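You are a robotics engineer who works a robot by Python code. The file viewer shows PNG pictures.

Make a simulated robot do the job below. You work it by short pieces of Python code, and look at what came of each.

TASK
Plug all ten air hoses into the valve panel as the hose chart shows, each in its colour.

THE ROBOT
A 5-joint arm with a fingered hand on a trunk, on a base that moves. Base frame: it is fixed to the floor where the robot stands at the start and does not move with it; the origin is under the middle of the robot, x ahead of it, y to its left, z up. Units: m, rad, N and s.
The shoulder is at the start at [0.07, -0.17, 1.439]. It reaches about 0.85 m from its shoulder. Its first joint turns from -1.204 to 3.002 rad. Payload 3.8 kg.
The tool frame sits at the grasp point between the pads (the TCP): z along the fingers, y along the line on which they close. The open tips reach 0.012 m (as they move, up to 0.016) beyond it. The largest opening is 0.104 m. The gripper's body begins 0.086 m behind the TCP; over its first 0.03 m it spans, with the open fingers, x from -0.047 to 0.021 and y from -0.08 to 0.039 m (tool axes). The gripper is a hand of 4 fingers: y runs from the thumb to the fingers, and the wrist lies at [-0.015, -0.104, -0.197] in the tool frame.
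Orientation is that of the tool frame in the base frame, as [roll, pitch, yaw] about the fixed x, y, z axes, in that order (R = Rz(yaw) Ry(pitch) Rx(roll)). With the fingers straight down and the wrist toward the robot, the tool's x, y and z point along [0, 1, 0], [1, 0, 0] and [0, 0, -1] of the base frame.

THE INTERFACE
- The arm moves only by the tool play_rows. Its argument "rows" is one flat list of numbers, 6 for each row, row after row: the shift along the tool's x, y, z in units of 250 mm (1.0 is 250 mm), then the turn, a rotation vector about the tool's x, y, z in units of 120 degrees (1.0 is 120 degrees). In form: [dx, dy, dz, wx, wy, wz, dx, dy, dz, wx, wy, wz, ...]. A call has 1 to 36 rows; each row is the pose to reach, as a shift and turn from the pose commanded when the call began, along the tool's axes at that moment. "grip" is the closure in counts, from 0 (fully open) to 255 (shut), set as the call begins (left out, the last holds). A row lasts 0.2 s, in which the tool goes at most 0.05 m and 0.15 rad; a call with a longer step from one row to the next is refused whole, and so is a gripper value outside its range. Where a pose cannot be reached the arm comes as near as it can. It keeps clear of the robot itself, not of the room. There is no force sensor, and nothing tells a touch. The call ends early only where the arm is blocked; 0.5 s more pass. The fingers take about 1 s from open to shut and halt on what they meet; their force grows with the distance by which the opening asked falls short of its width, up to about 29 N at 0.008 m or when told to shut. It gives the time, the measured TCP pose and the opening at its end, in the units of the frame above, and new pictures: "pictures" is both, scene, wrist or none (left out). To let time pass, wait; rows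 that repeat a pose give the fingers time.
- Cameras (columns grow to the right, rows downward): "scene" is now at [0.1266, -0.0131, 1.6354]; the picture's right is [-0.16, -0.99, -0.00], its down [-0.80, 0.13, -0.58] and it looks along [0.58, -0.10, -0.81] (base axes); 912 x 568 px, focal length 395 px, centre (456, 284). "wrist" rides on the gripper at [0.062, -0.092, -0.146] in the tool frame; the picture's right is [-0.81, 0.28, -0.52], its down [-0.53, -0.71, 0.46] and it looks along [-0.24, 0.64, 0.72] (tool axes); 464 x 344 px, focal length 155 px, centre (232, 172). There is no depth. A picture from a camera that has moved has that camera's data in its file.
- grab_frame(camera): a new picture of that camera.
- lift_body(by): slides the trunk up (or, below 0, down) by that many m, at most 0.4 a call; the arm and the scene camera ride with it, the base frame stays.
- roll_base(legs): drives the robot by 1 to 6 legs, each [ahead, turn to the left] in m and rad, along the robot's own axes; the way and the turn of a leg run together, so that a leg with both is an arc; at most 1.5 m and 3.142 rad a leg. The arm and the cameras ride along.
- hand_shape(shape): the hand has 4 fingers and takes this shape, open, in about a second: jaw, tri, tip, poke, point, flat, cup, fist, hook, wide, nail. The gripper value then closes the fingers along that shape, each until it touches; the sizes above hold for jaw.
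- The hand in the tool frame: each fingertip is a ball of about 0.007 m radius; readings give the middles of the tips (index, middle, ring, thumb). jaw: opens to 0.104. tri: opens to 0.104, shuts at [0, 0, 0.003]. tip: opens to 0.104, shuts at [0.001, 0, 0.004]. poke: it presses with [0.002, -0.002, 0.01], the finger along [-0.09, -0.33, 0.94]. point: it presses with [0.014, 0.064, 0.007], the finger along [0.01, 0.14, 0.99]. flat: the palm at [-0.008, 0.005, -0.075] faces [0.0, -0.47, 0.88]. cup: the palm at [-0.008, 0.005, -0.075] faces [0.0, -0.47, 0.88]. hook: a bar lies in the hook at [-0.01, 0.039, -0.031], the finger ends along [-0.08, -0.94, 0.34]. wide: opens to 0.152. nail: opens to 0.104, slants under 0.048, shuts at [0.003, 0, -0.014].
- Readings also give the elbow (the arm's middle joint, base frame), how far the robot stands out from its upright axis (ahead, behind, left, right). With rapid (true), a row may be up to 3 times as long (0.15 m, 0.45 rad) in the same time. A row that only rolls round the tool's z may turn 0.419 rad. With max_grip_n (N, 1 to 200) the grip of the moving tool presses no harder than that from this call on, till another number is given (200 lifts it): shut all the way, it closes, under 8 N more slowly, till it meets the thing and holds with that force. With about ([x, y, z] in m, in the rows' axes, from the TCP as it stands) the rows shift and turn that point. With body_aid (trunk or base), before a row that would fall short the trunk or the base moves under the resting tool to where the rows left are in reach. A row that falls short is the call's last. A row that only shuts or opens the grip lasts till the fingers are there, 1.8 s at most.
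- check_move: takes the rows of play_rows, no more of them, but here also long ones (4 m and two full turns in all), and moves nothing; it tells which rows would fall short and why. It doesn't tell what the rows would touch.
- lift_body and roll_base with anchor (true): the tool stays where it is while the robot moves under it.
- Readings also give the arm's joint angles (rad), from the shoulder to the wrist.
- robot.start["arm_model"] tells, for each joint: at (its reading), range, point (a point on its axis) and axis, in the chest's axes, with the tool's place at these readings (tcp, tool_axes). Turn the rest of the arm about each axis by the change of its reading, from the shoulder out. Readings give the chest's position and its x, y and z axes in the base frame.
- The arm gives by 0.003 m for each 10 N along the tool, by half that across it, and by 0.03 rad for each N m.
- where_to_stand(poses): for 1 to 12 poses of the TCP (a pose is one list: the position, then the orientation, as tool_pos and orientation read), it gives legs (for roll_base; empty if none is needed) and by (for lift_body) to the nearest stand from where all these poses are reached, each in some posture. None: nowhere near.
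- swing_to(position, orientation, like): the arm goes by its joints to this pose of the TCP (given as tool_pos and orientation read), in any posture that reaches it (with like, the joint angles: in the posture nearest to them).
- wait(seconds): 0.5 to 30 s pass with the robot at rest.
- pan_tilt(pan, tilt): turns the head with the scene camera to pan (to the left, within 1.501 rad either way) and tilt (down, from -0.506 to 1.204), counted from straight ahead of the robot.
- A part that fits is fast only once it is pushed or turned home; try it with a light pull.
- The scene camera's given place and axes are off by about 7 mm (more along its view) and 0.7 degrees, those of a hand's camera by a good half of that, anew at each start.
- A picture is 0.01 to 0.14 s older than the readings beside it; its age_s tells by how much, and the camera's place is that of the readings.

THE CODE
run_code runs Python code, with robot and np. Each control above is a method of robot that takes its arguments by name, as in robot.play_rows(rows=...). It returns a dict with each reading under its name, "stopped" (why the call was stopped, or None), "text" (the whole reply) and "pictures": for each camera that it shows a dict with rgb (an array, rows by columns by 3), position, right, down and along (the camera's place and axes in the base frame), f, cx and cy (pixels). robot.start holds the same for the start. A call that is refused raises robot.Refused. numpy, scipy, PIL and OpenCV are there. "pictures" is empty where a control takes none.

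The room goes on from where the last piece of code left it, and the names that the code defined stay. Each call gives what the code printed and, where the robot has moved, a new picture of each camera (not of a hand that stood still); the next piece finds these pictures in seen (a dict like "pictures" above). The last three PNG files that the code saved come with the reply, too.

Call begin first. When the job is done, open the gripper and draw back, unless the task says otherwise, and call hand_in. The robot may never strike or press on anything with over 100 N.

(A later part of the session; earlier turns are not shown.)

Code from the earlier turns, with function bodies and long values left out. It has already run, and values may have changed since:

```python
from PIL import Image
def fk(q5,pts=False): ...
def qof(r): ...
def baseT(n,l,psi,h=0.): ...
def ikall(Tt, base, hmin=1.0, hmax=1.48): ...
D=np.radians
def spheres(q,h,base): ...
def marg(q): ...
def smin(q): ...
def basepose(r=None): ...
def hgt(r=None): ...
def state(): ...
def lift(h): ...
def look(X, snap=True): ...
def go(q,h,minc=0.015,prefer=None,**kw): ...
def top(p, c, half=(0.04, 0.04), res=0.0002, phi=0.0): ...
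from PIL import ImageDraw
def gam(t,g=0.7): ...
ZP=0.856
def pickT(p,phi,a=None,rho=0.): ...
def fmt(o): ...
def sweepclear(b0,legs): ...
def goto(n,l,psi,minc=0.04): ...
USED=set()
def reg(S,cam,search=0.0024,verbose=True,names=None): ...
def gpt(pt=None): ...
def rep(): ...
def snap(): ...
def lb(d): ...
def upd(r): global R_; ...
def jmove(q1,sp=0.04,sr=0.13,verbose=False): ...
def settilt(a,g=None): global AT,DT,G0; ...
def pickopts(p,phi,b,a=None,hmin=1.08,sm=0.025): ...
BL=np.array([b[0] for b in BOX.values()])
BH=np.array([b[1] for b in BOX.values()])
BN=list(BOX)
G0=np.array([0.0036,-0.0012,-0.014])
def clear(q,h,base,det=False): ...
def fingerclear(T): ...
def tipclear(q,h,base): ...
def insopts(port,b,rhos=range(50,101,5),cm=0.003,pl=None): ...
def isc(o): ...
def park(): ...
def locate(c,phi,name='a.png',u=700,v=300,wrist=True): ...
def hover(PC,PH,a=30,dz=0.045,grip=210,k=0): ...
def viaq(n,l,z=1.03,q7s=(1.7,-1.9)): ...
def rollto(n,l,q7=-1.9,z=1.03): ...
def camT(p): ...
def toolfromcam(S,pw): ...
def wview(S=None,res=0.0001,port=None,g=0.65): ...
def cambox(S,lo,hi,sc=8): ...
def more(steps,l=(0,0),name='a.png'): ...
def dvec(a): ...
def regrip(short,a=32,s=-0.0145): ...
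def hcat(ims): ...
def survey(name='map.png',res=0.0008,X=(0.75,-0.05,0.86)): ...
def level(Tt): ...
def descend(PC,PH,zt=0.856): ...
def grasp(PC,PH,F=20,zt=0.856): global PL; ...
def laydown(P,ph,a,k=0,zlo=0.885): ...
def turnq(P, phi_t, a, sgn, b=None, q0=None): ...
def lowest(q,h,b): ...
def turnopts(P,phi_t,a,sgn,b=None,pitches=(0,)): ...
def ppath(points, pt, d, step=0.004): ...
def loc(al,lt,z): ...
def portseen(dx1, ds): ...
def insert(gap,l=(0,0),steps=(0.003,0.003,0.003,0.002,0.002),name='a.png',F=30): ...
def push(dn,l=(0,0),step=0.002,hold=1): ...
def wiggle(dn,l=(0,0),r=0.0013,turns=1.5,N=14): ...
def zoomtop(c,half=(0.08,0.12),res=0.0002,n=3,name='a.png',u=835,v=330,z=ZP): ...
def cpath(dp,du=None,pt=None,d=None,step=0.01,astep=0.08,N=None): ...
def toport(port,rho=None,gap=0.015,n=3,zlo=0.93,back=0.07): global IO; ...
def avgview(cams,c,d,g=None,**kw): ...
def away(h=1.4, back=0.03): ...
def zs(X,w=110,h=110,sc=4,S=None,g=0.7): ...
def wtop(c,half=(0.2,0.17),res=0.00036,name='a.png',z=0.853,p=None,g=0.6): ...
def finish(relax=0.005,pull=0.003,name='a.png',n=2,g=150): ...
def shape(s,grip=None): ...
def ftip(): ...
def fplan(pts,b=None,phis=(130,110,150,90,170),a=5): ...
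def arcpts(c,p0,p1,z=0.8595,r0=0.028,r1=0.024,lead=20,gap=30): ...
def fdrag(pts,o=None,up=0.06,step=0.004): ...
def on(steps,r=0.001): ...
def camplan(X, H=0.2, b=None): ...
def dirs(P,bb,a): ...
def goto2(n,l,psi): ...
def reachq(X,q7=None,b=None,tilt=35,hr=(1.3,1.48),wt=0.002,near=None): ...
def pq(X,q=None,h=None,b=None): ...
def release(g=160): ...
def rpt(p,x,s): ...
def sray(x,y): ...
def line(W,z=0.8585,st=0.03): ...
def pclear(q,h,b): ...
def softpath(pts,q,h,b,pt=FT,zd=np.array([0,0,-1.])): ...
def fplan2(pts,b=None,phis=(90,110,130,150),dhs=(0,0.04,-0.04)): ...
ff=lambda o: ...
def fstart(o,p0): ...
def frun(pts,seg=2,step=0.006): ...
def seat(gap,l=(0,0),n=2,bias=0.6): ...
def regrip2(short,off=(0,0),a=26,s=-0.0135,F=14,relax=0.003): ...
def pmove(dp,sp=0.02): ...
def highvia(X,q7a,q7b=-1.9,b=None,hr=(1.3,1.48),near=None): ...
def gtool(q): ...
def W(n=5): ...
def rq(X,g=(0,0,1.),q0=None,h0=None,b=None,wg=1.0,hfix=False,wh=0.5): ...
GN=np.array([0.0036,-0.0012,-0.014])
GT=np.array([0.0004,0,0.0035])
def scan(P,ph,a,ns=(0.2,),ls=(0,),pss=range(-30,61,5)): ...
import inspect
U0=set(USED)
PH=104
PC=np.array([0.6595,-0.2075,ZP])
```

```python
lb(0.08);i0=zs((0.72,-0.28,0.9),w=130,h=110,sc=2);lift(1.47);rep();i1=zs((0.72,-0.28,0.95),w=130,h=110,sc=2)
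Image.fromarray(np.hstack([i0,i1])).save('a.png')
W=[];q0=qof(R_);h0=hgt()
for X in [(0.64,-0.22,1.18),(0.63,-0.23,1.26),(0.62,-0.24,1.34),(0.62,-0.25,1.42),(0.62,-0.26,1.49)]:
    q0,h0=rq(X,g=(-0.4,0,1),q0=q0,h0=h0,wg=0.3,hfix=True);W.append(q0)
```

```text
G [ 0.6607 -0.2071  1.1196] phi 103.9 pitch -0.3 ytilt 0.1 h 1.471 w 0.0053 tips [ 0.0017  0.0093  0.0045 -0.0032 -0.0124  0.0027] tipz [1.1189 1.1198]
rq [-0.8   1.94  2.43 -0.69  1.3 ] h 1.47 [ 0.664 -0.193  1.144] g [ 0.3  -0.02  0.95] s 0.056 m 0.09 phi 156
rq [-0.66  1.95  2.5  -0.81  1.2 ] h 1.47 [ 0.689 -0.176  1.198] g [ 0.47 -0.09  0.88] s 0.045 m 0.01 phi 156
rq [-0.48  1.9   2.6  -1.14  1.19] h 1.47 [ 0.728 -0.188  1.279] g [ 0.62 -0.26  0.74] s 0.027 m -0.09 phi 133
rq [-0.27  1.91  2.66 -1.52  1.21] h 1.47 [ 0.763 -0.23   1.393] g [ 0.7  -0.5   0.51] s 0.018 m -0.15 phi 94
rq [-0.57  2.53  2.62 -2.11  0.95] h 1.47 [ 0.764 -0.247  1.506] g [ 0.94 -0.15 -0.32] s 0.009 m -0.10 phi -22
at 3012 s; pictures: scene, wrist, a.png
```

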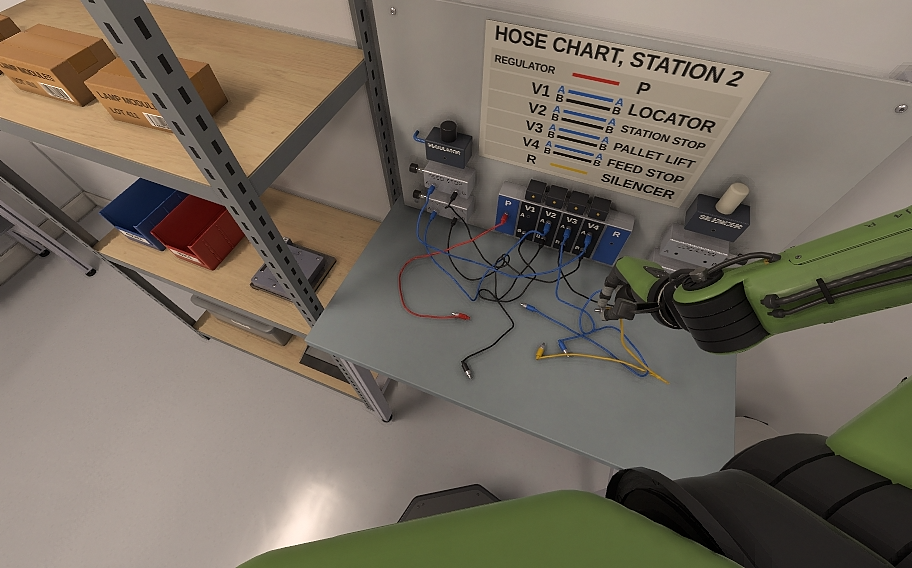

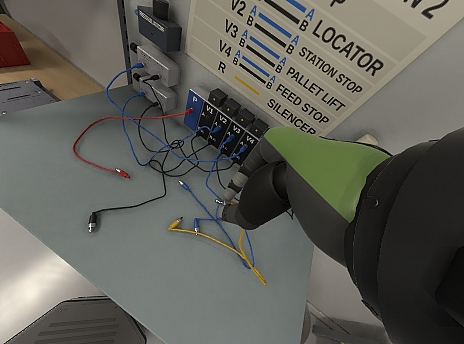

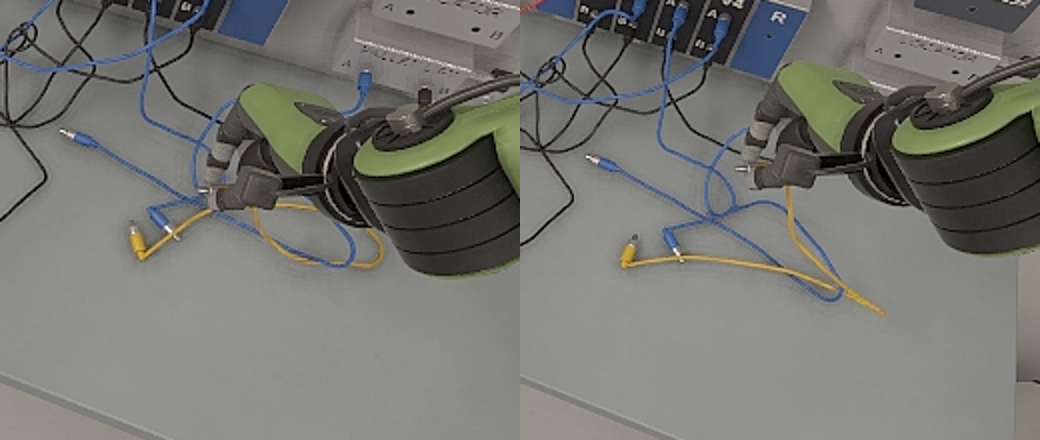

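```python
W=[];q0=np.array([-1.0,2.1,1.85,0.5,1.4]);h0=hgt()
for X in [(0.64,-0.23,1.14),(0.63,-0.23,1.20),(0.63,-0.23,1.27),(0.62,-0.24,1.34),(0.62,-0.25,1.42),(0.62,-0.26,1.49)]:
    q0,h0=rq(X,g=(-0.4,0,1),q0=q0,h0=h0,wg=0.3,hfix=True);W.append(q0)
def pathG(qa,qb,h=None,n=6):
    h=h or hgt();return np.round([((baseT(*basepose(),h)@fk(qa+(qb-qa)*t))@np.r_[G0,1])[:3] for t in np.linspace(0,1,n)],3)
print(pathG(qof(R_),W[0]))
W2=[];q0=np.array([-0.45,2.35,1.6,1.6,1.2])
for X in [(0.62,-0.26,1.49),(0.62,-0.25,1.42),(0.62,-0.24,1.34),(0.63,-0.23,1.27),(0.63,-0.23,1.20),(0.64,-0.23,1.14)]:
    q0,h0=rq(X,g=(-0.4,0,1),q0=q0,h0=h0,wg=0.3,hfix=True);W2.append(q0)
```

```text
rq [-0.94  2.09  1.76  0.77  1.42] h 1.47 [ 0.64 -0.23  1.14] g [-0.41 -0.04  0.91] s 0.110 m 0.22 phi -176
rq [-0.87  2.14  1.69  1.1   1.43] h 1.47 [ 0.63 -0.23  1.2 ] g [-0.51 -0.14  0.85] s 0.092 m 0.28 phi -164
rq [-0.73  2.13  1.66  1.33  1.51] h 1.47 [ 0.63 -0.23  1.27] g [-0.56 -0.24  0.79] s 0.054 m 0.42 phi -158
rq [-0.4   1.65  1.65  1.5   1.89] h 1.47 [ 0.62 -0.24  1.34] g [-0.65 -0.56  0.51] s 0.050 m 0.51 phi -158
rq [0.04 1.27 1.59 1.68 2.26] h 1.47 [ 0.62 -0.25  1.42] g [-0.55 -0.8   0.24] s 0.050 m 0.33 phi -139
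rq [0.51 0.92 1.51 1.85 2.83] h 1.47 [ 0.62  -0.26   1.489] g [-0.48 -0.86  0.14] s 0.048 m 0.16 phi -113
[[ 0.659 -0.209  1.119]
 [ 0.655 -0.2    1.102]
 [ 0.65  -0.198  1.096]
 [ 0.645 -0.203  1.1  ]
 [ 0.642 -0.214  1.115]
 [ 0.64  -0.23   1.14 ]]
rq [-0.24  2.3   1.58  1.87  1.47] h 1.47 [ 0.62 -0.26  1.49] g [-0.34 -0.28  0.9 ] s 0.107 m 0.14 phi -133
rq [-0.45  2.27  1.61  1.77  1.48] h 1.47 [ 0.62 -0.25  1.42] g [-0.5  -0.31  0.81] s 0.058 m 0.23 phi -135
rq [-0.77  2.41  1.57  1.84  0.66] h 1.47 [ 0.619 -0.239  1.343] g [-0.12 -0.55  0.83] s 0.021 m 0.16 phi -109
rq [-0.7   2.06  1.67  1.37  1.16] h 1.47 [ 0.63 -0.23  1.27] g [-0.29 -0.43  0.85] s 0.050 m 0.45 phi -146
rq [-0.89  2.2   1.69  1.15  1.2 ] h 1.47 [ 0.63 -0.23  1.2 ] g [-0.41 -0.2   0.89] s 0.087 m 0.26 phi -151
rq [-1.01  2.3   1.71  0.89  1.18] h 1.47 [ 0.64 -0.23  1.14] g [-0.35 -0.01  0.94] s 0.105 m 0.14 phi -154
at 3012 s; pictures: none, as the robot has not moved
```

```python
ims=[]
for q in W[:3]:
    assert jmove(q,sp=0.02,sr=0.1);ims.append(zs((0.72,-0.28,0.95),w=130,h=110,sc=2))
rep();Image.fromarray(np.hstack(ims[1:])).save('a.png')
```

```text
G [ 0.6321 -0.2312  1.2683] phi -157.7 pitch 24.7 ytilt 13.6 h 1.471 w 0.0053 tips [ 0.0017  0.0093  0.0045 -0.0016 -0.0128  0.0034] tipz [1.2704 1.2642]
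at 3021 s; pictures: scene, wrist, a.png
```

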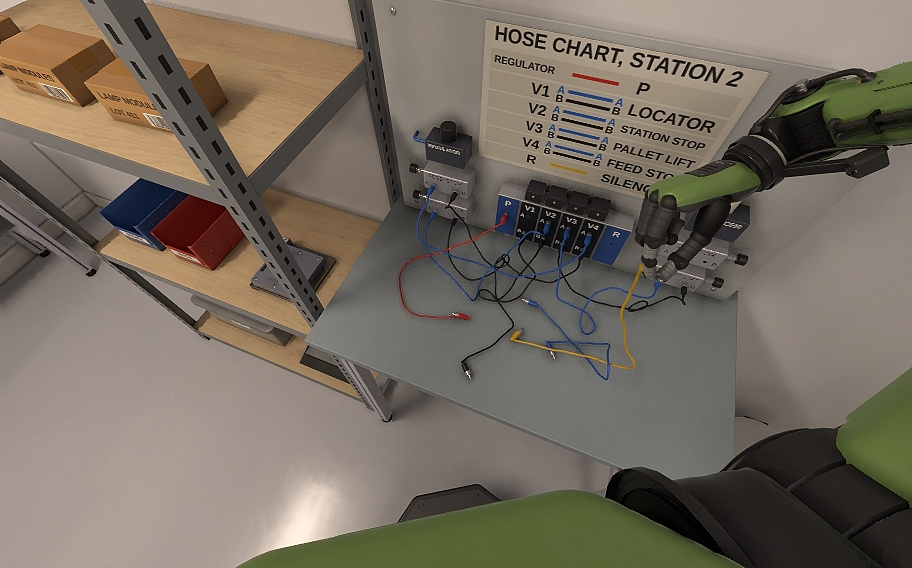

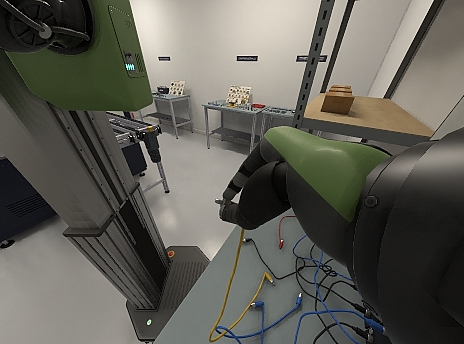

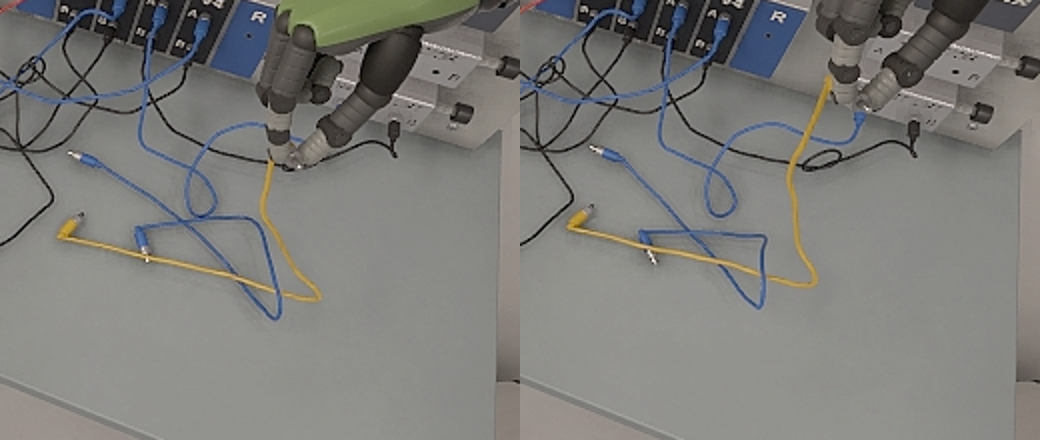

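```python
ims=[]
for q in [W2[1],W2[0]]:
    ok=jmove(q,sp=0.015,sr=0.08);print(ok,qof(R_),R_['stopped']);ims.append(zs((0.70,-0.25,0.95),w=130,h=110,sc=2))
    if not ok: break
rep();Image.fromarray(np.hstack(ims)).save('a.png')
```

```text
True [-0.447  2.272  1.611  1.778  1.482] None
True [-0.236  2.292  1.58   1.864  1.475] None
G [ 0.6225 -0.2606  1.4901] phi -133.2 pitch 10.5 ytilt 16.5 h 1.471 w 0.0057 tips [ 0.0007  0.0082  0.0036 -0.002  -0.013   0.0025] tipz [1.4924 1.4865]
at 3027 s; pictures: scene, wrist, a.png
```

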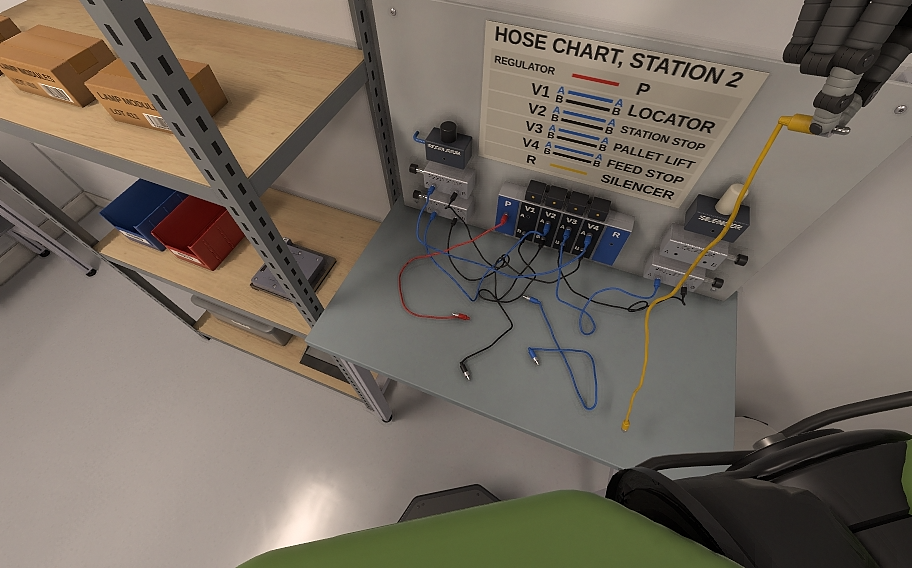

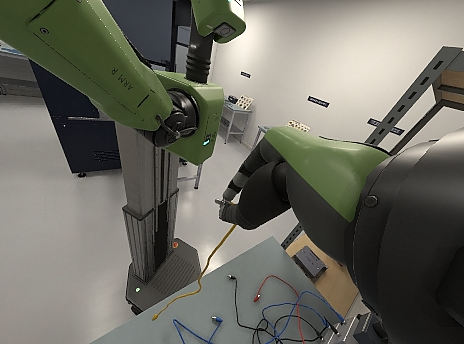

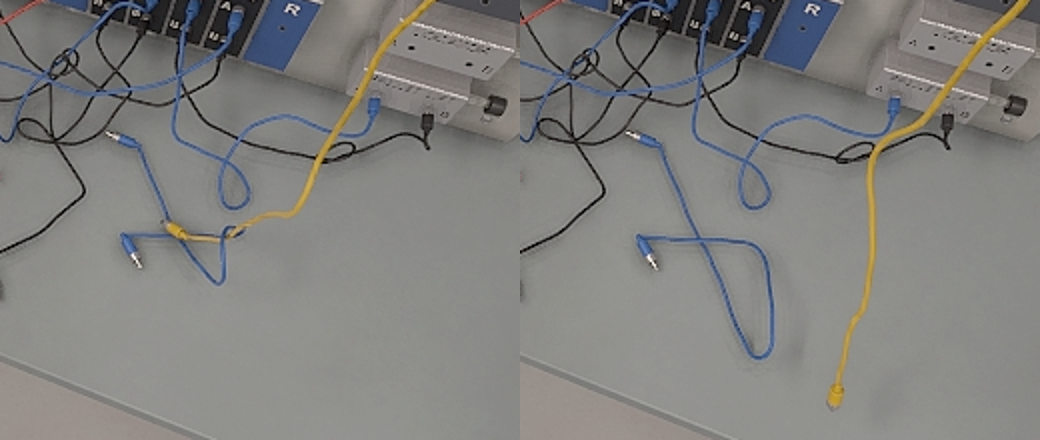

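```python
robot.wait(seconds=2);S,ps=survey('map.png',X=(0.72,-0.2,0.86));b=basepose()
settilt(30,GN)
for ps_ in (0,10,20,30):
    bb=(b[0],b[1],D(ps_));print(ps_,round(sweepclear(b,[[0,D(ps_)-b[2]]]),3))
    for P in [(0.59,-0.43),(0.62,-0.34),(0.68,-0.36)]:
        print('  ',P,[ph for ph in range(45,255,15) if pickopts(np.array([P[0],P[1],ZP]),D(ph),bb,D(30))])
settilt(10,GT);print(BN)
```

```text
0 0.211
   (0.59, -0.43) [75, 90, 105, 120, 135]
   (0.62, -0.34) []
   (0.68, -0.36) []
10 0.209
   (0.59, -0.43) [75, 90, 105, 120, 135, 150, 165]
   (0.62, -0.34) [90, 105, 120, 135]
   (0.68, -0.36) [45, 75, 90, 105, 120]
20 0.207
   (0.59, -0.43) [75, 90, 105, 120, 135]
   (0.62, -0.34) [75, 90, 105, 120, 135, 150, 165, 180]
   (0.68, -0.36) [45, 60, 75, 90, 105, 120, 135, 150, 165, 180, 195]
30 0.206
   (0.59, -0.43) [90, 105, 120]
   (0.62, -0.34) [90, 105, 120, 135, 150]
   (0.68, -0.36) [75, 90, 105, 120, 135, 150, 165]
['table', 'plate', 'shelf', 'wall', 'bench', 'valve', 'sol', 'lcyl', 'lrod', 'reg', 'knob', 'rcyl', 'rrod', 'sil', 'siltop']
at 3035 s; pictures: scene, wrist, map.png
```

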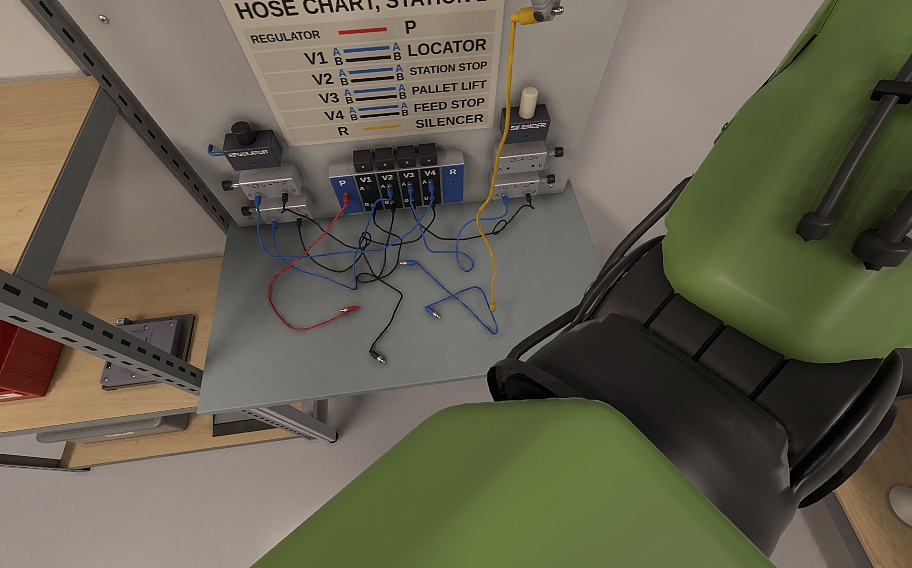

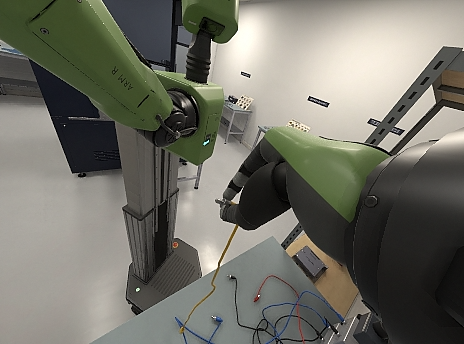

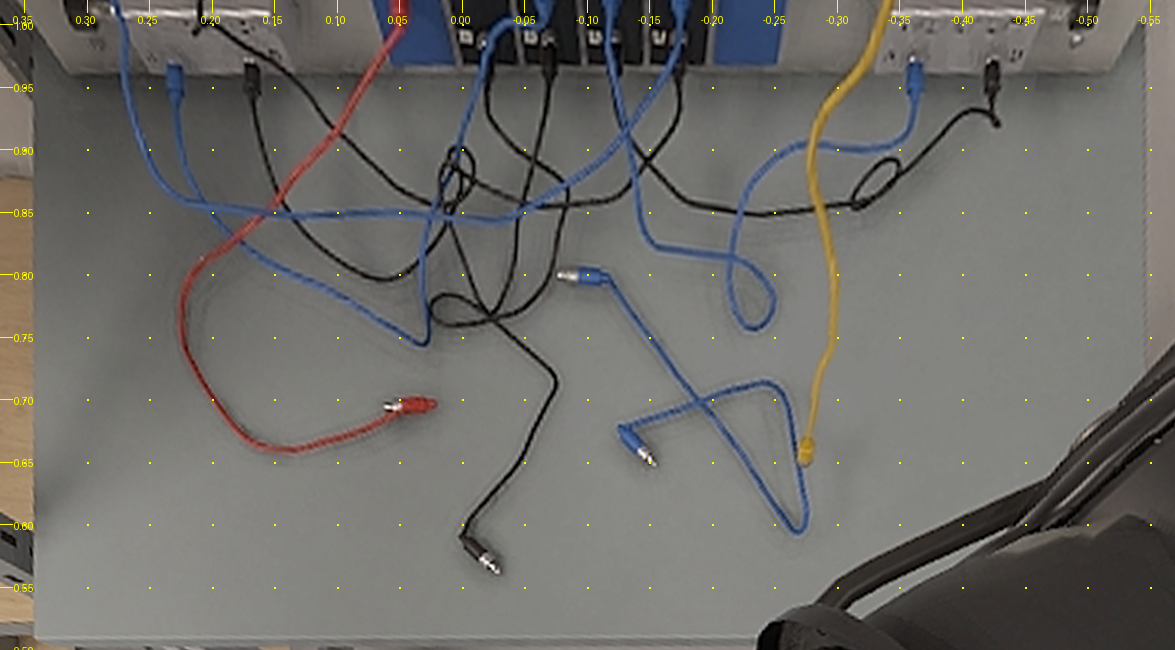

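```python
b=basepose();goto(b[0],b[1],19);robot.wait(seconds=3)
W=[];q0=qof(R_);h0=hgt()
for X in [(0.585,-0.355,1.47),(0.59,-0.36,1.44),(0.63,-0.40,1.42),(0.68,-0.44,1.39),(0.72,-0.46,1.30),(0.75,-0.45,1.20),(0.75,-0.41,1.10)]:
    q0,h0=rq(X,g=(-0.4,-0.1,1),q0=q0,h0=h0,wg=0.3,hfix=True);W.append(q0)
W2=[];q0=np.array([-0.87,2.14,1.69,1.1,1.43])
for X in [(0.75,-0.41,1.10),(0.75,-0.45,1.20),(0.72,-0.46,1.30)]:
    q0,h0=rq(X,g=(-0.4,-0.1,1),q0=q0,h0=h0,wg=0.3,hfix=True);W2.append(q0)
look((0.65,-0.35,0.9))
```

```text
t=3040 base n 0.188 l -0.163 psi 19.2 h 1.471 q [-0.234  2.292  1.58   1.866  1.477] tcp [ 0.5908 -0.3539  1.491 ] w 0.0 out [0.487, 0.272, 0.309, 0.509]
rq [-0.3   2.27  1.59  1.87  1.51] h 1.47 [ 0.585 -0.355  1.47 ] g [-0.43 -0.31  0.85] s 0.092 m 0.14 phi -146
rq [-0.4   2.23  1.57  1.86  1.5 ] h 1.47 [ 0.59 -0.36  1.44] g [-0.48 -0.35  0.8 ] s 0.069 m 0.15 phi -147
rq [-0.43  2.08  1.36  1.87  1.55] h 1.47 [ 0.631 -0.398  1.421] g [-0.44 -0.4   0.81] s 0.041 m 0.14 phi -160
rq [-0.55  2.07  1.13  1.87  1.29] h 1.47 [ 0.681 -0.438  1.393] g [-0.23 -0.39  0.89] s 0.018 m 0.14 phi -164
rq [-0.59  1.85  1.13  1.49  1.54] h 1.47 [ 0.72 -0.46  1.3 ] g [-0.34 -0.36  0.87] s 0.051 m 0.52 phi 165
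rq [-0.8   1.95  1.27  1.02  1.56] h 1.47 [ 0.75 -0.45  1.2 ] g [-0.27 -0.09  0.96] s 0.082 m 0.35 phi 152
rq [-1.01  2.16  1.56  0.38  1.65] h 1.47 [ 0.75 -0.41  1.1 ] g [-0.06  0.19  0.98] s 0.100 m 0.14 phi 146
rq [-1.01  2.17  1.56  0.4   1.49] h 1.47 [ 0.75 -0.41  1.1 ] g [-0.01  0.19  0.98] s 0.100 m 0.14 phi 155
rq [-0.8   1.94  1.27  1.01  1.62] h 1.47 [ 0.75 -0.45  1.2 ] g [-0.3  -0.08  0.95] s 0.082 m 0.35 phi 149
rq [-0.61  1.86  1.12  1.46  1.74] h 1.47 [ 0.72 -0.46  1.3 ] g [-0.49 -0.27  0.83] s 0.053 m 0.54 phi 157
at 3044 s; pictures: scene, wrist
```

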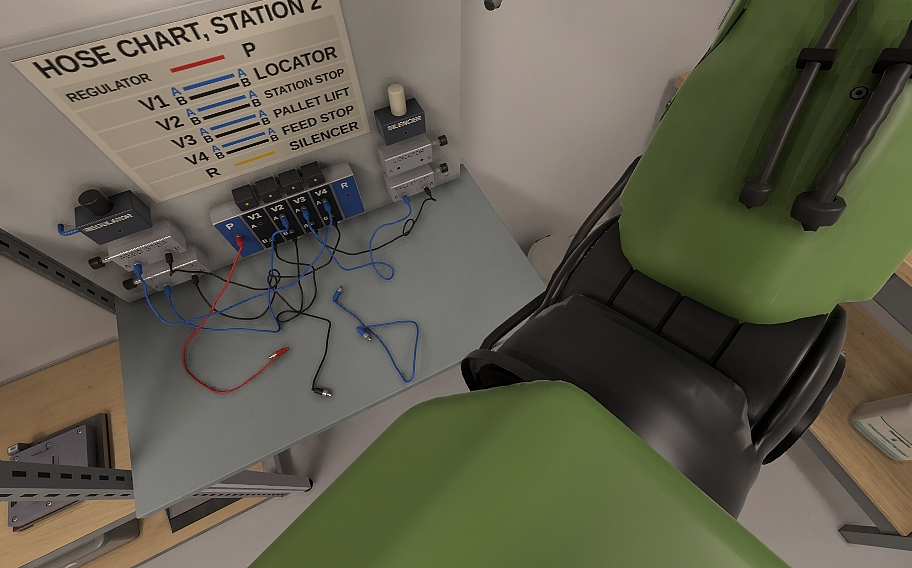

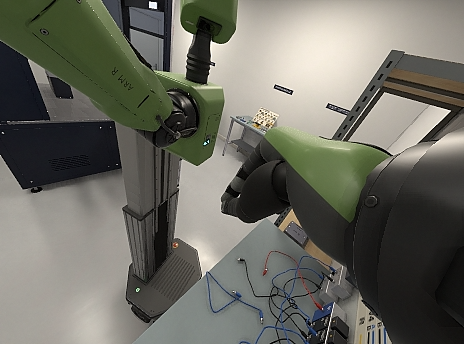

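```python
S0=snap()
ims=[]
for pan,tilt in [(0,1.2),(-0.6,1.2),(0.5,1.2)]:
    r=robot.pan_tilt(pan=pan,tilt=tilt);upd(r);ims.append(r['pictures']['scene']['rgb'])
Image.fromarray(np.vstack(ims[1:])).save('a.png');Image.fromarray(ims[0]).save('b.png')
Image.fromarray(S0['wrist']['rgb']).resize((928,688),Image.BICUBIC).save('c.png')
```

```text
at 3049 s; pictures: scene, wrist, a.png, b.png, c.png
```

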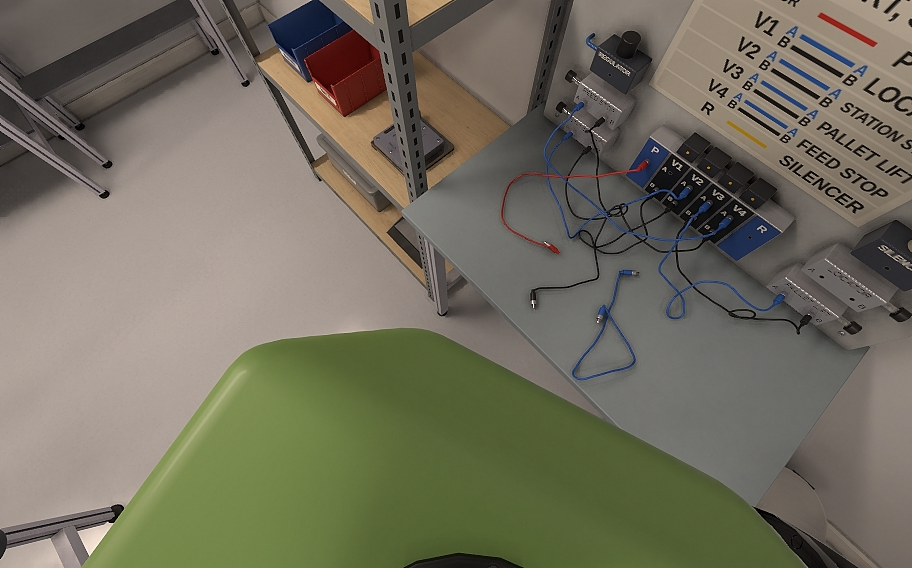

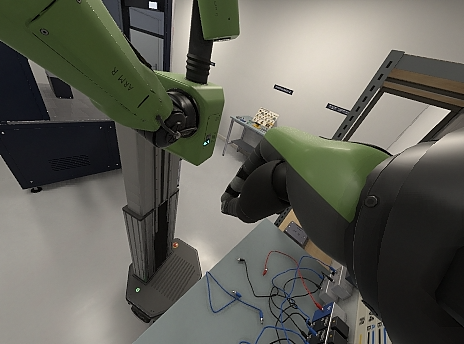

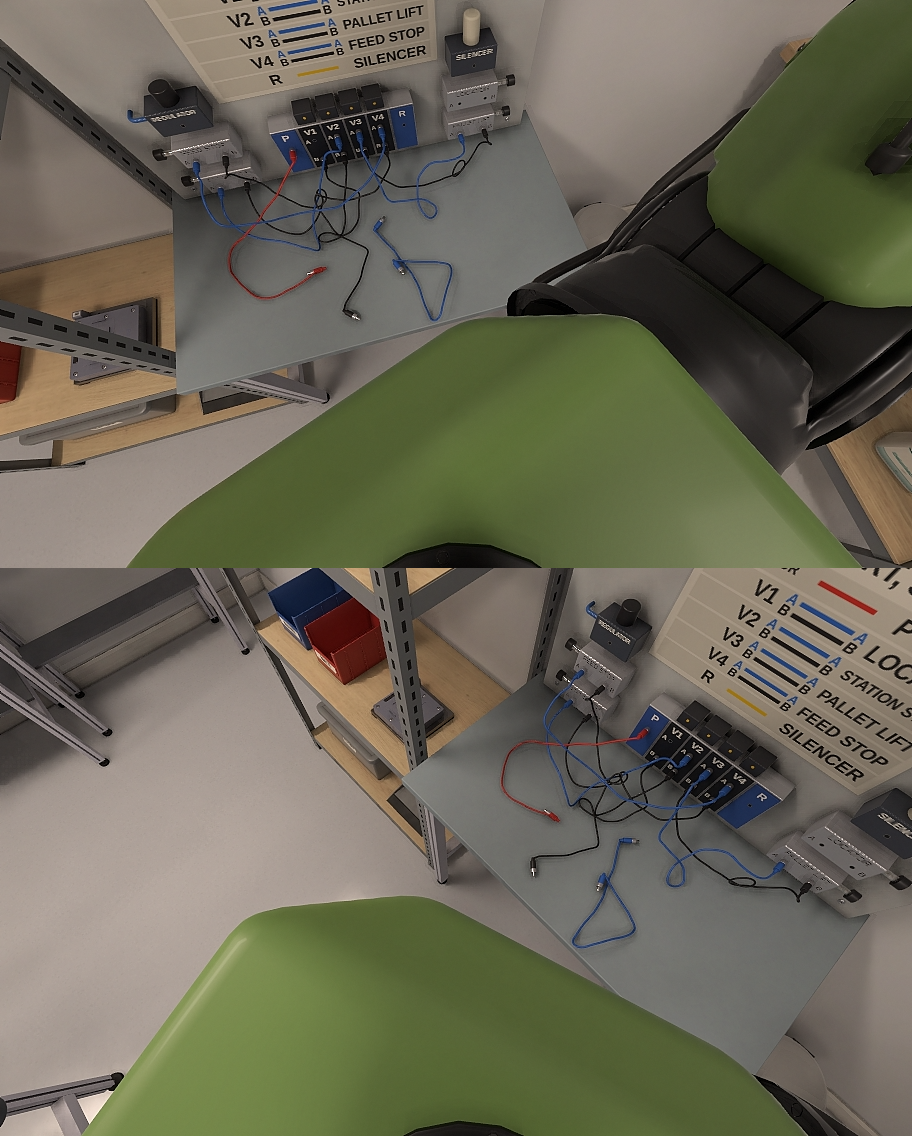

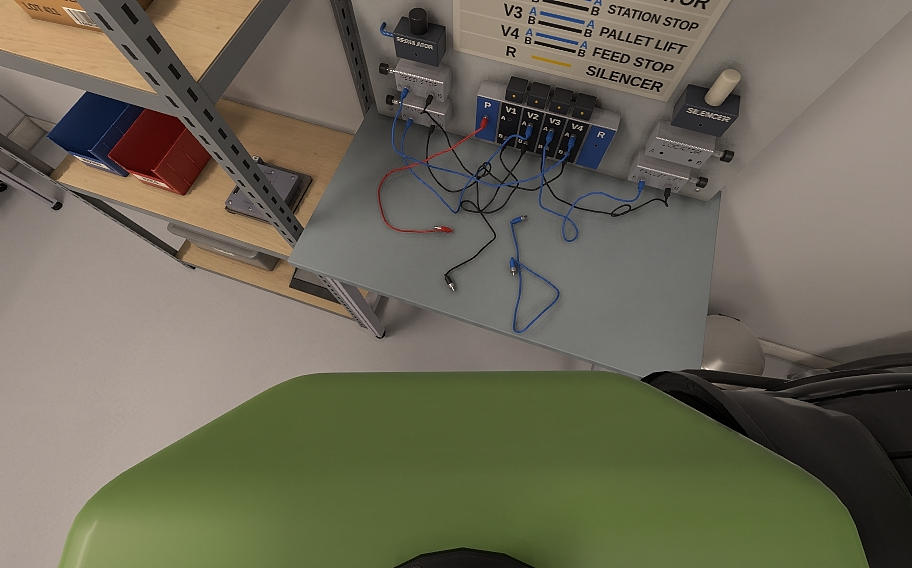

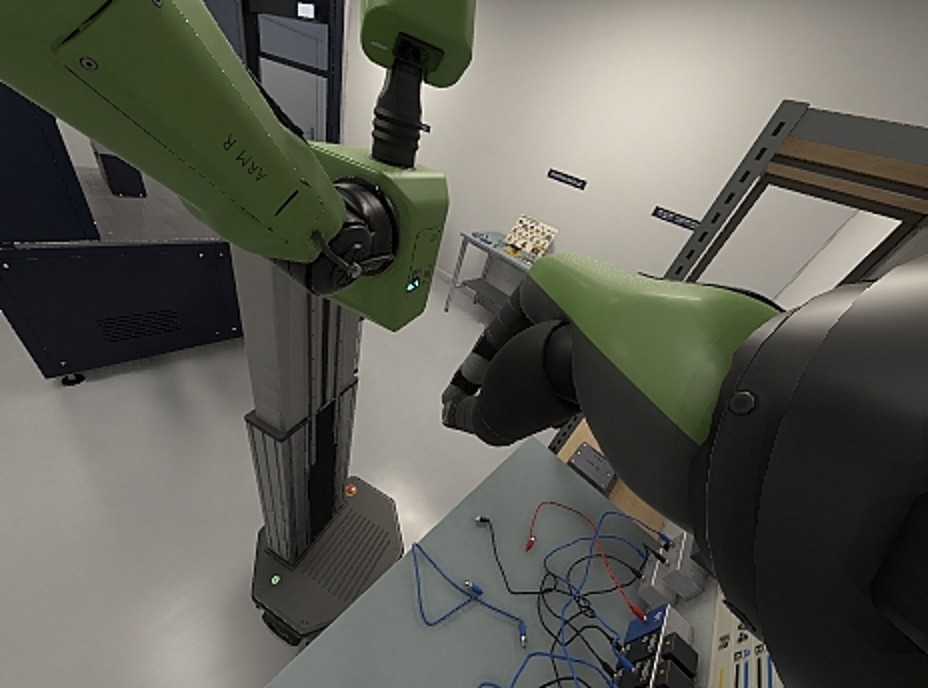

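```python
upd(robot.roll_base(legs=[[-0.25,0]]));state()
r=robot.pan_tilt(pan=-0.3,tilt=1.1);upd(r)
S0=snap();Image.fromarray(S0['wrist']['rgb']).resize((928,688),Image.BICUBIC).save('c.png')
print({k:v for k,v in robot.start.items() if k not in('pictures','text','arm_model')})
```

```text
t=3051 base n -0.051 l -0.247 psi 19.4 h 1.471 q [-0.236  2.292  1.578  1.866  1.477] tcp [ 0.3545 -0.4373  1.4928] w 0.0 out [0.484, 0.272, 0.309, 0.51]
{'stopped': None, 'clock': 0.0, 'tool_pos': [0.2824, -0.3332, 0.9816], 'orientation': [3.141, 0.001, 1.571], 'width': 0.1037, 'shape': 'jaw', 'fingertips': [[0.0067, 0.0575, 0.0029], [-0.011, 0.0592, 0.0047], [-0.0278, 0.0591, -0.0003], [0.0001, -0.059, 0.002]], 'joint angles': [-0.925, 1.19, 0.0, 2.22, 0.0, -0.649, 1.19], 'elbow': [-0.0125, -0.4871, 1.3418], 'trunk travel left (down, up)': [-0.892, 0.048], 'robot x, y, heading': [0.0004, -0.0033, 0.002], 'stands out': [0.358, 0.272, 0.309, 0.563], 'chest position': [-0.0, -0.0005, 1.4386], 'chest axes': [[1.0, 0.0, 0.0], [0.0, 1.0, 0.0003], [0.0, -0.0003, 1.0]], 'head pan, tilt': [-0.164, 0.948]}
at 3053 s; pictures: scene, wrist, c.png
```

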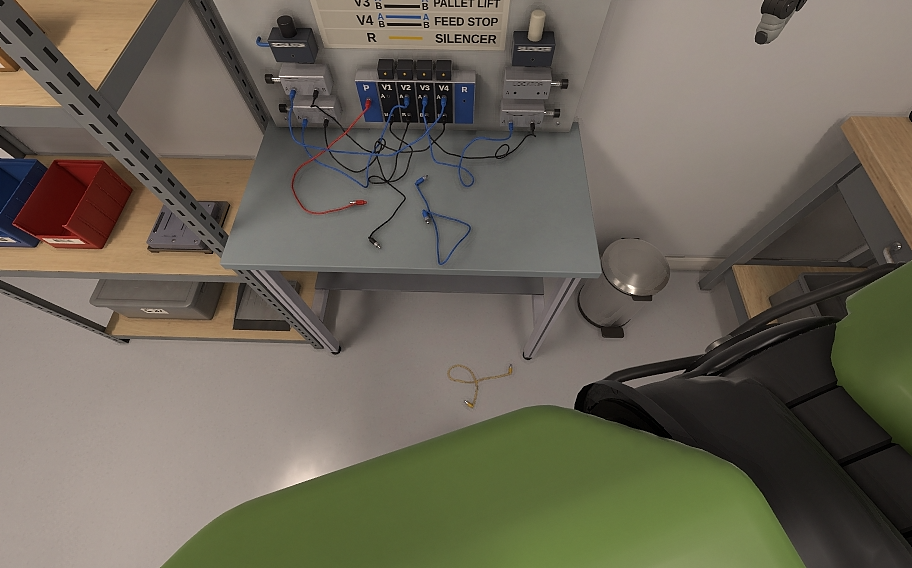

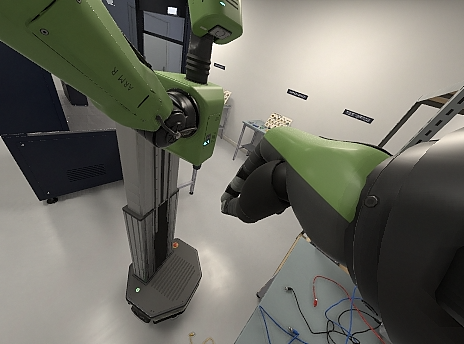

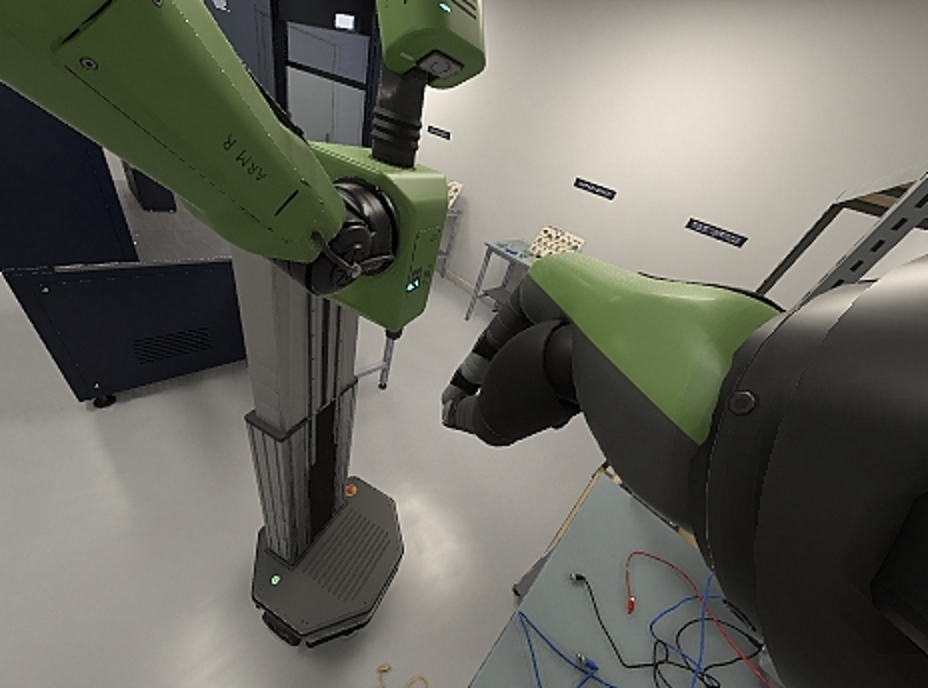

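```python
S=snap();ps=reg(S,'scene',verbose=True);print(ps['position'] if 'position' in ps else ps.keys())
def floormap(p,c,half,res,z=0.004,name='a.png',step=0.05):
    X=np.array([c[0],c[1],z]);im=Image.fromarray(gam(top(p,X,half,res).astype(float),0.8));d=ImageDraw.Draw(im)
    for a in np.arange(np.ceil((c[0]-half[0])/step)*step,c[0]+half[0],step):
        y=(c[0]+half[0]-a)/res;d.text((2,y-5),'%.2f'%a,fill=(255,0,0))
        for b_ in np.arange(np.ceil((c[1]-half[1])/step)*step,c[1]+half[1],step):
            x=(c[1]+half[1]-b_)/res;d.ellipse([x-1,y-1,x+1,y+1],fill=(255,0,0));d.text((x-12,2),'%.2f'%b_,fill=(255,0,0))
    im.save(name)
floormap(ps,(0.55,-0.35),(0.45,0.8),0.0014,step=0.1)
floormap(ps,(0.45,-0.35),(0.15,0.2),0.0004,name='b.png')
for n_,lo,hi in zip(BN,BL,BH): print(n_,lo,hi)
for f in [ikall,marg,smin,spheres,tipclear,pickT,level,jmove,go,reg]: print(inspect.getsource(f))
```

```text
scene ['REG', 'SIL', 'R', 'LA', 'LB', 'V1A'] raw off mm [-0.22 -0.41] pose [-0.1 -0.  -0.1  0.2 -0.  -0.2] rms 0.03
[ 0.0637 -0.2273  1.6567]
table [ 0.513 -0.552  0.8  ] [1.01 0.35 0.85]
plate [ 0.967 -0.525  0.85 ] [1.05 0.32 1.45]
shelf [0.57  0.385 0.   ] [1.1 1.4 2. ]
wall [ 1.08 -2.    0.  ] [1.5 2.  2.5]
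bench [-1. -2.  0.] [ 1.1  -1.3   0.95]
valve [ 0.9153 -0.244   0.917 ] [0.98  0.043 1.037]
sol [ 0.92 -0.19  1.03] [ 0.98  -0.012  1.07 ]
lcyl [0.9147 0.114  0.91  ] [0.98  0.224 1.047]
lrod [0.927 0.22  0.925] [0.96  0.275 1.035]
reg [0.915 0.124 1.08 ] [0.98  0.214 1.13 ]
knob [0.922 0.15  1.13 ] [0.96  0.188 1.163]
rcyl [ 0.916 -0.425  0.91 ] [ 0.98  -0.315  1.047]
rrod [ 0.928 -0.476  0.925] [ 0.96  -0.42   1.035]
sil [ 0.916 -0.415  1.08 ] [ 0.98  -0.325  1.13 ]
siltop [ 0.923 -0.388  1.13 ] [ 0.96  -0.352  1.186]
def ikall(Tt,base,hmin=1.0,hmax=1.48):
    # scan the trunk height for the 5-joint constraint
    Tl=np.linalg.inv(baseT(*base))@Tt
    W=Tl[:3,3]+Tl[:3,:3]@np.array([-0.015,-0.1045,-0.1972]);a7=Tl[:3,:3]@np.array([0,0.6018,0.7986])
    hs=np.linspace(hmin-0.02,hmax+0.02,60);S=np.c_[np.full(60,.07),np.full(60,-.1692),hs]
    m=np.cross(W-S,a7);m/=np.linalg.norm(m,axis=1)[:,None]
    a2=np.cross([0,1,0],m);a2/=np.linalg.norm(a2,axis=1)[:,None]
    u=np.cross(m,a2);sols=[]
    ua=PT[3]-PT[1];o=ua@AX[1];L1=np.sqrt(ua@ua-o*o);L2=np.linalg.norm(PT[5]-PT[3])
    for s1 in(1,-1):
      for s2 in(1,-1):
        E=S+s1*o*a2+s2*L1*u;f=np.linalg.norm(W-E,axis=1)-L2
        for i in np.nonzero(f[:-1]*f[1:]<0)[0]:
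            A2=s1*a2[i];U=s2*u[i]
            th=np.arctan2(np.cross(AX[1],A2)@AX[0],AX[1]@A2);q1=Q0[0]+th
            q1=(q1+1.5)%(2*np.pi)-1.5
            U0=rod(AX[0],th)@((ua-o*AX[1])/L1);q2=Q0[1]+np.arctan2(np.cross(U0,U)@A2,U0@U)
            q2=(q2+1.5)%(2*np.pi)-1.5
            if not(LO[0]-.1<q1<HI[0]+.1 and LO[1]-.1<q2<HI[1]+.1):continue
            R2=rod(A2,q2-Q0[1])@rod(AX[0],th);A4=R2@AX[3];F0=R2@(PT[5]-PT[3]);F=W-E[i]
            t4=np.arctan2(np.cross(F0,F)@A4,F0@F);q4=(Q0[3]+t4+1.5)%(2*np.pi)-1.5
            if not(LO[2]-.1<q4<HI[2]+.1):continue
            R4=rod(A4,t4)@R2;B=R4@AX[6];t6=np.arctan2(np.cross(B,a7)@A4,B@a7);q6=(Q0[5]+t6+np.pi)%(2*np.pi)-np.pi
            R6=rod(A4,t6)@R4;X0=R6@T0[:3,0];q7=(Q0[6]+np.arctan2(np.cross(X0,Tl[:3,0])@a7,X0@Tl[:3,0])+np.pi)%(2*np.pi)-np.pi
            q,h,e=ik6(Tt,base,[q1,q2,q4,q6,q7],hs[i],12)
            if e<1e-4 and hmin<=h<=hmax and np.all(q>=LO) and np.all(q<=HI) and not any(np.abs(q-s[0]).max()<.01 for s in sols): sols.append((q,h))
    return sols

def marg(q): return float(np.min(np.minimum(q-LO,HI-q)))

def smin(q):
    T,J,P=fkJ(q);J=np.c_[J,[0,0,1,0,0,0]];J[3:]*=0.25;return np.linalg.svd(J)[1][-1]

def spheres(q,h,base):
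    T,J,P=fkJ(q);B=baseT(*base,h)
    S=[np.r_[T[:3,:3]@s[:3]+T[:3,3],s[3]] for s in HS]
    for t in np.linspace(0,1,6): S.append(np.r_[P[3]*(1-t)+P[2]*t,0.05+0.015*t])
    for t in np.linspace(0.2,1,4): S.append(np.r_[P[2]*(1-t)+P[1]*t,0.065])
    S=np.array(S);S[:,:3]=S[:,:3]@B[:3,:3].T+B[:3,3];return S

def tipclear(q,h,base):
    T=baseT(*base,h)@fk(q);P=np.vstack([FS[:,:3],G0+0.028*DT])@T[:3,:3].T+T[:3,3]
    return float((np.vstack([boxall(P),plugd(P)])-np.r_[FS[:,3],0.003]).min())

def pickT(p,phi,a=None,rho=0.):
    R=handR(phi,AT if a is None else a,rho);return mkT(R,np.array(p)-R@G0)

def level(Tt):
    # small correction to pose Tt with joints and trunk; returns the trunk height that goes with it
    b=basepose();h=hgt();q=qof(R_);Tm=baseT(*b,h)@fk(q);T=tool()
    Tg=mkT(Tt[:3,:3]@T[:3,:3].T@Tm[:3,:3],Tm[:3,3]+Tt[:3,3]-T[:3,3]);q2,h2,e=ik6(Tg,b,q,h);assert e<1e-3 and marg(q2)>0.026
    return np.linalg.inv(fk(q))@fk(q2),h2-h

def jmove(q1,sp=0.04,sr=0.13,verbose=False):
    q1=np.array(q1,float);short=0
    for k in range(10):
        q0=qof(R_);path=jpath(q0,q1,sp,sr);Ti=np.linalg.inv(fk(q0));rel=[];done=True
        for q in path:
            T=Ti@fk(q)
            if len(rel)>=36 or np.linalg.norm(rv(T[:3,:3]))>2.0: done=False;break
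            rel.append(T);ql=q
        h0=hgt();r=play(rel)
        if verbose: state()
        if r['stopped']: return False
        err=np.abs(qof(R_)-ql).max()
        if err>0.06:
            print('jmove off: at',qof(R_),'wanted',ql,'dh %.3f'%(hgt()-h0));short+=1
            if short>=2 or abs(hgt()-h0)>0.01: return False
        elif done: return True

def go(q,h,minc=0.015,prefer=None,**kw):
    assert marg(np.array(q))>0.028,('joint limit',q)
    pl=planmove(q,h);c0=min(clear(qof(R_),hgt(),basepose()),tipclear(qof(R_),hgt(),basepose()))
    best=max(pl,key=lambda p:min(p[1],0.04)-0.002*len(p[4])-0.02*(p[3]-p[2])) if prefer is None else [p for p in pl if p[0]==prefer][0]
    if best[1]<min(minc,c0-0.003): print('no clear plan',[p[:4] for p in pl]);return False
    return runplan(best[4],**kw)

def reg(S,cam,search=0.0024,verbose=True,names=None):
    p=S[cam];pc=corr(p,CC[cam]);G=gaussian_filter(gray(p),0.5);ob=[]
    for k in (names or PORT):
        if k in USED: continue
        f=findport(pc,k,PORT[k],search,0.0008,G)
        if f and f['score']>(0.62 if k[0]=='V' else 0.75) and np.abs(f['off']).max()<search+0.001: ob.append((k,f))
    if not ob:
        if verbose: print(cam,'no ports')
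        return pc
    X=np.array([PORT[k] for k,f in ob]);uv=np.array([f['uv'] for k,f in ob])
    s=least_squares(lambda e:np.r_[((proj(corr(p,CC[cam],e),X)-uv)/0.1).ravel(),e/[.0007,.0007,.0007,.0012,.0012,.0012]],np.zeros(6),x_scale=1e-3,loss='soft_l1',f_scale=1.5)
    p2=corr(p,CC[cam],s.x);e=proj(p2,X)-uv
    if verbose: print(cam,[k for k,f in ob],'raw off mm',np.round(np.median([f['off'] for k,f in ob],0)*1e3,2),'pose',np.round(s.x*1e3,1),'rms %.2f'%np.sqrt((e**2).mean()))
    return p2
at 3055 s; pictures: a.png, b.png
```

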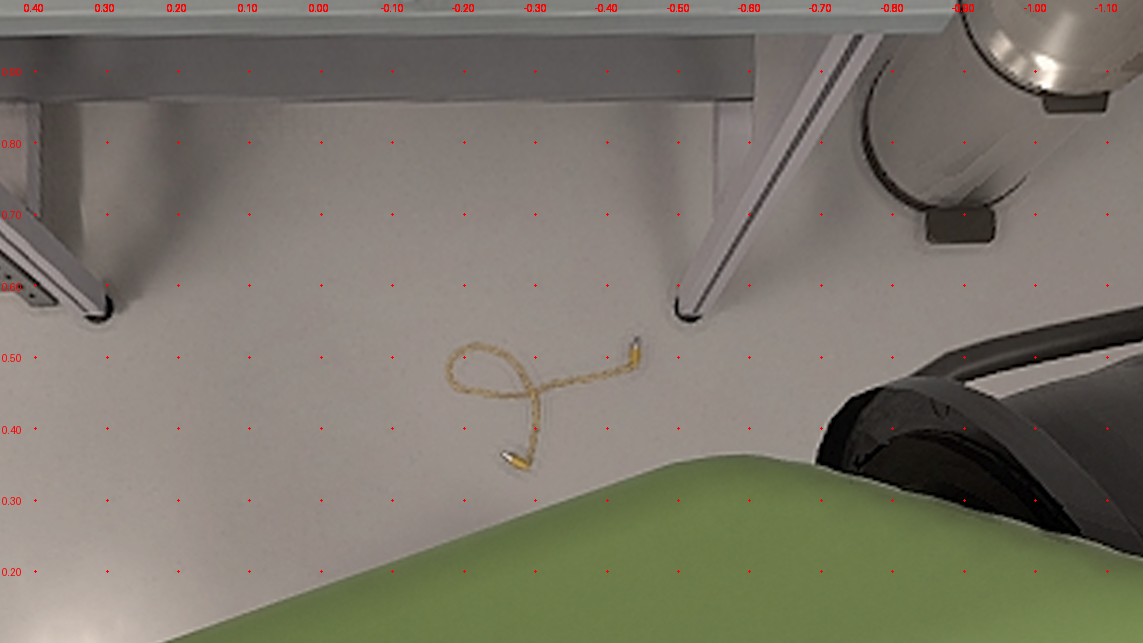

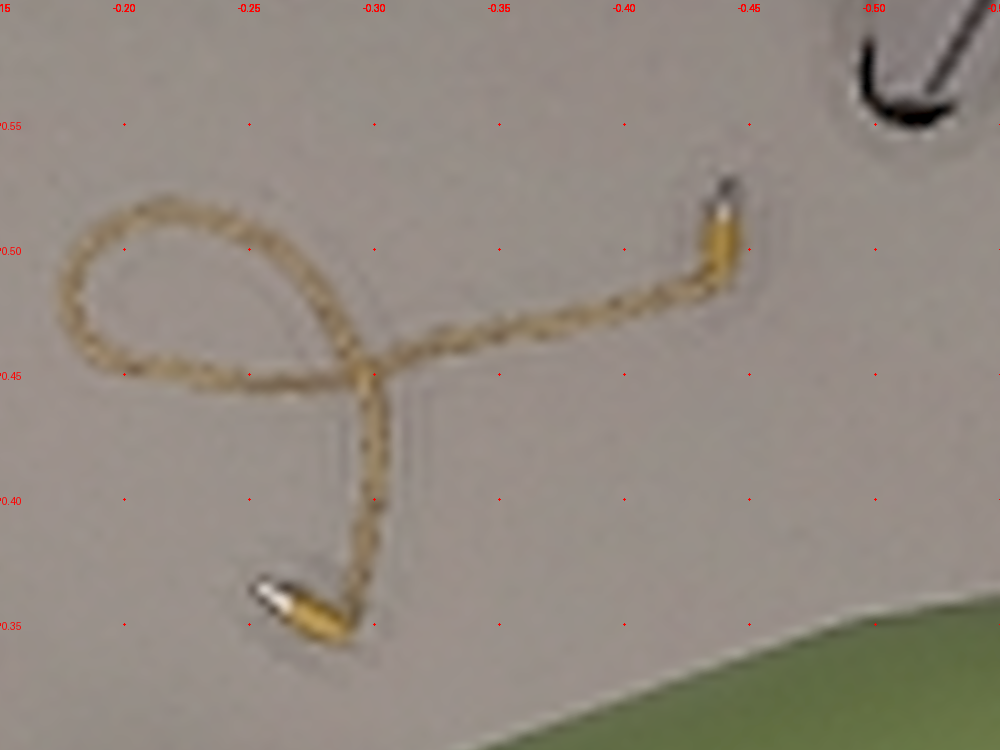

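```python
for nm,lo,hi in [('legR',[0.545,-0.545,0],[0.60,-0.49,0.8]),('legL',[0.545,0.285,0],[0.60,0.34,0.8]),('lowshelf',[0.70,-0.55,0.08],[1.0,0.34,0.25]),('railR',[0.55,-0.545,0.08],[1.0,-0.49,0.25]),('bin',[0.65,-1.05,0],[0.98,-0.75,0.45]),('floor',[-3,-3,-1],[3,3,0.0]),('apron',[0.54,-0.55,0.74],[1.0,0.35,0.8])]:
    if nm not in BN: BN.append(nm);BL=np.vstack([BL,lo]);BH=np.vstack([BH,hi])
print(R_['trunk travel left (down, up)'],hgt())
settilt(30,GN)
def floorpick(p,ph,b,a=30):
    return sorted([dict(q=q,h=h,c=clear(q,h,b),m=marg(q),s=smin(q)) for q,h in ikall(pickT(np.array([p[0],p[1],0.008]),D(ph),D(a)),b,0.555,0.85) if marg(q)>0.08 and clear(q,h,b)>-0.002],key=lambda o:-o['s'])
res=[]
for nb in (-0.3,-0.2,-0.1,0.0):
  for lb_ in (-0.45,-0.3,-0.15,0.0,0.15):
    for ps_ in range(-45,61,15):
        b=(nb,lb_,D(ps_))
        for o in floorpick((0.353,-0.277),62,b)[:2]:
            r=np.hypot(0.353-nb,-0.277-lb_)
            res.append((o['s'],nb,lb_,ps_,round(r,2),fmt(o)))
res.sort(reverse=True)
for r in res[:25]: print(r[1:])
```

```text
[-0.923, 0.017] 1.4705
(0.0, 0.15, 15, np.float64(0.55), 'q=[-0.65  0.79  1.14  0.26  1.66] h=0.596 c=0.044 m=0.5 s=0.054')
(-0.2, 0.15, 45, np.float64(0.7), 'q=[-0.39  0.82  0.18  0.71  1.98] h=0.57 c=0.044 m=0.147 s=0.048')
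(-0.1, 0.15, 30, np.float64(0.62), 'q=[-0.46  0.74  0.63  0.48  1.76] h=0.62 c=0.044 m=0.6 s=0.042')
(0.0, 0.15, 30, np.float64(0.55), 'q=[-0.32  0.59  0.15  0.85  1.58] h=0.663 c=0.044 m=0.117 s=0.038')
(-0.3, 0.0, 45, np.float64(0.71), 'q=[-0.49  0.92  0.94  0.01  2.1 ] h=0.555 c=0.044 m=0.667 s=0.025')
(0.0, 0.0, 15, np.float64(0.45), 'q=[-0.52  0.46  1.28  0.02  1.32] h=0.654 c=0.044 m=0.627 s=0.02')
(-0.1, 0.0, 30, np.float64(0.53), 'q=[-0.1   0.45  0.33  0.48  1.4 ] h=0.721 c=0.044 m=0.293 s=0.018')
(-0.3, -0.15, 45, np.float64(0.67), 'q=[0.18 0.53 0.27 0.17 1.53] h=0.671 c=0.044 m=0.232 s=0.01')
at 3055 s; pictures: none, as the robot has not moved
```

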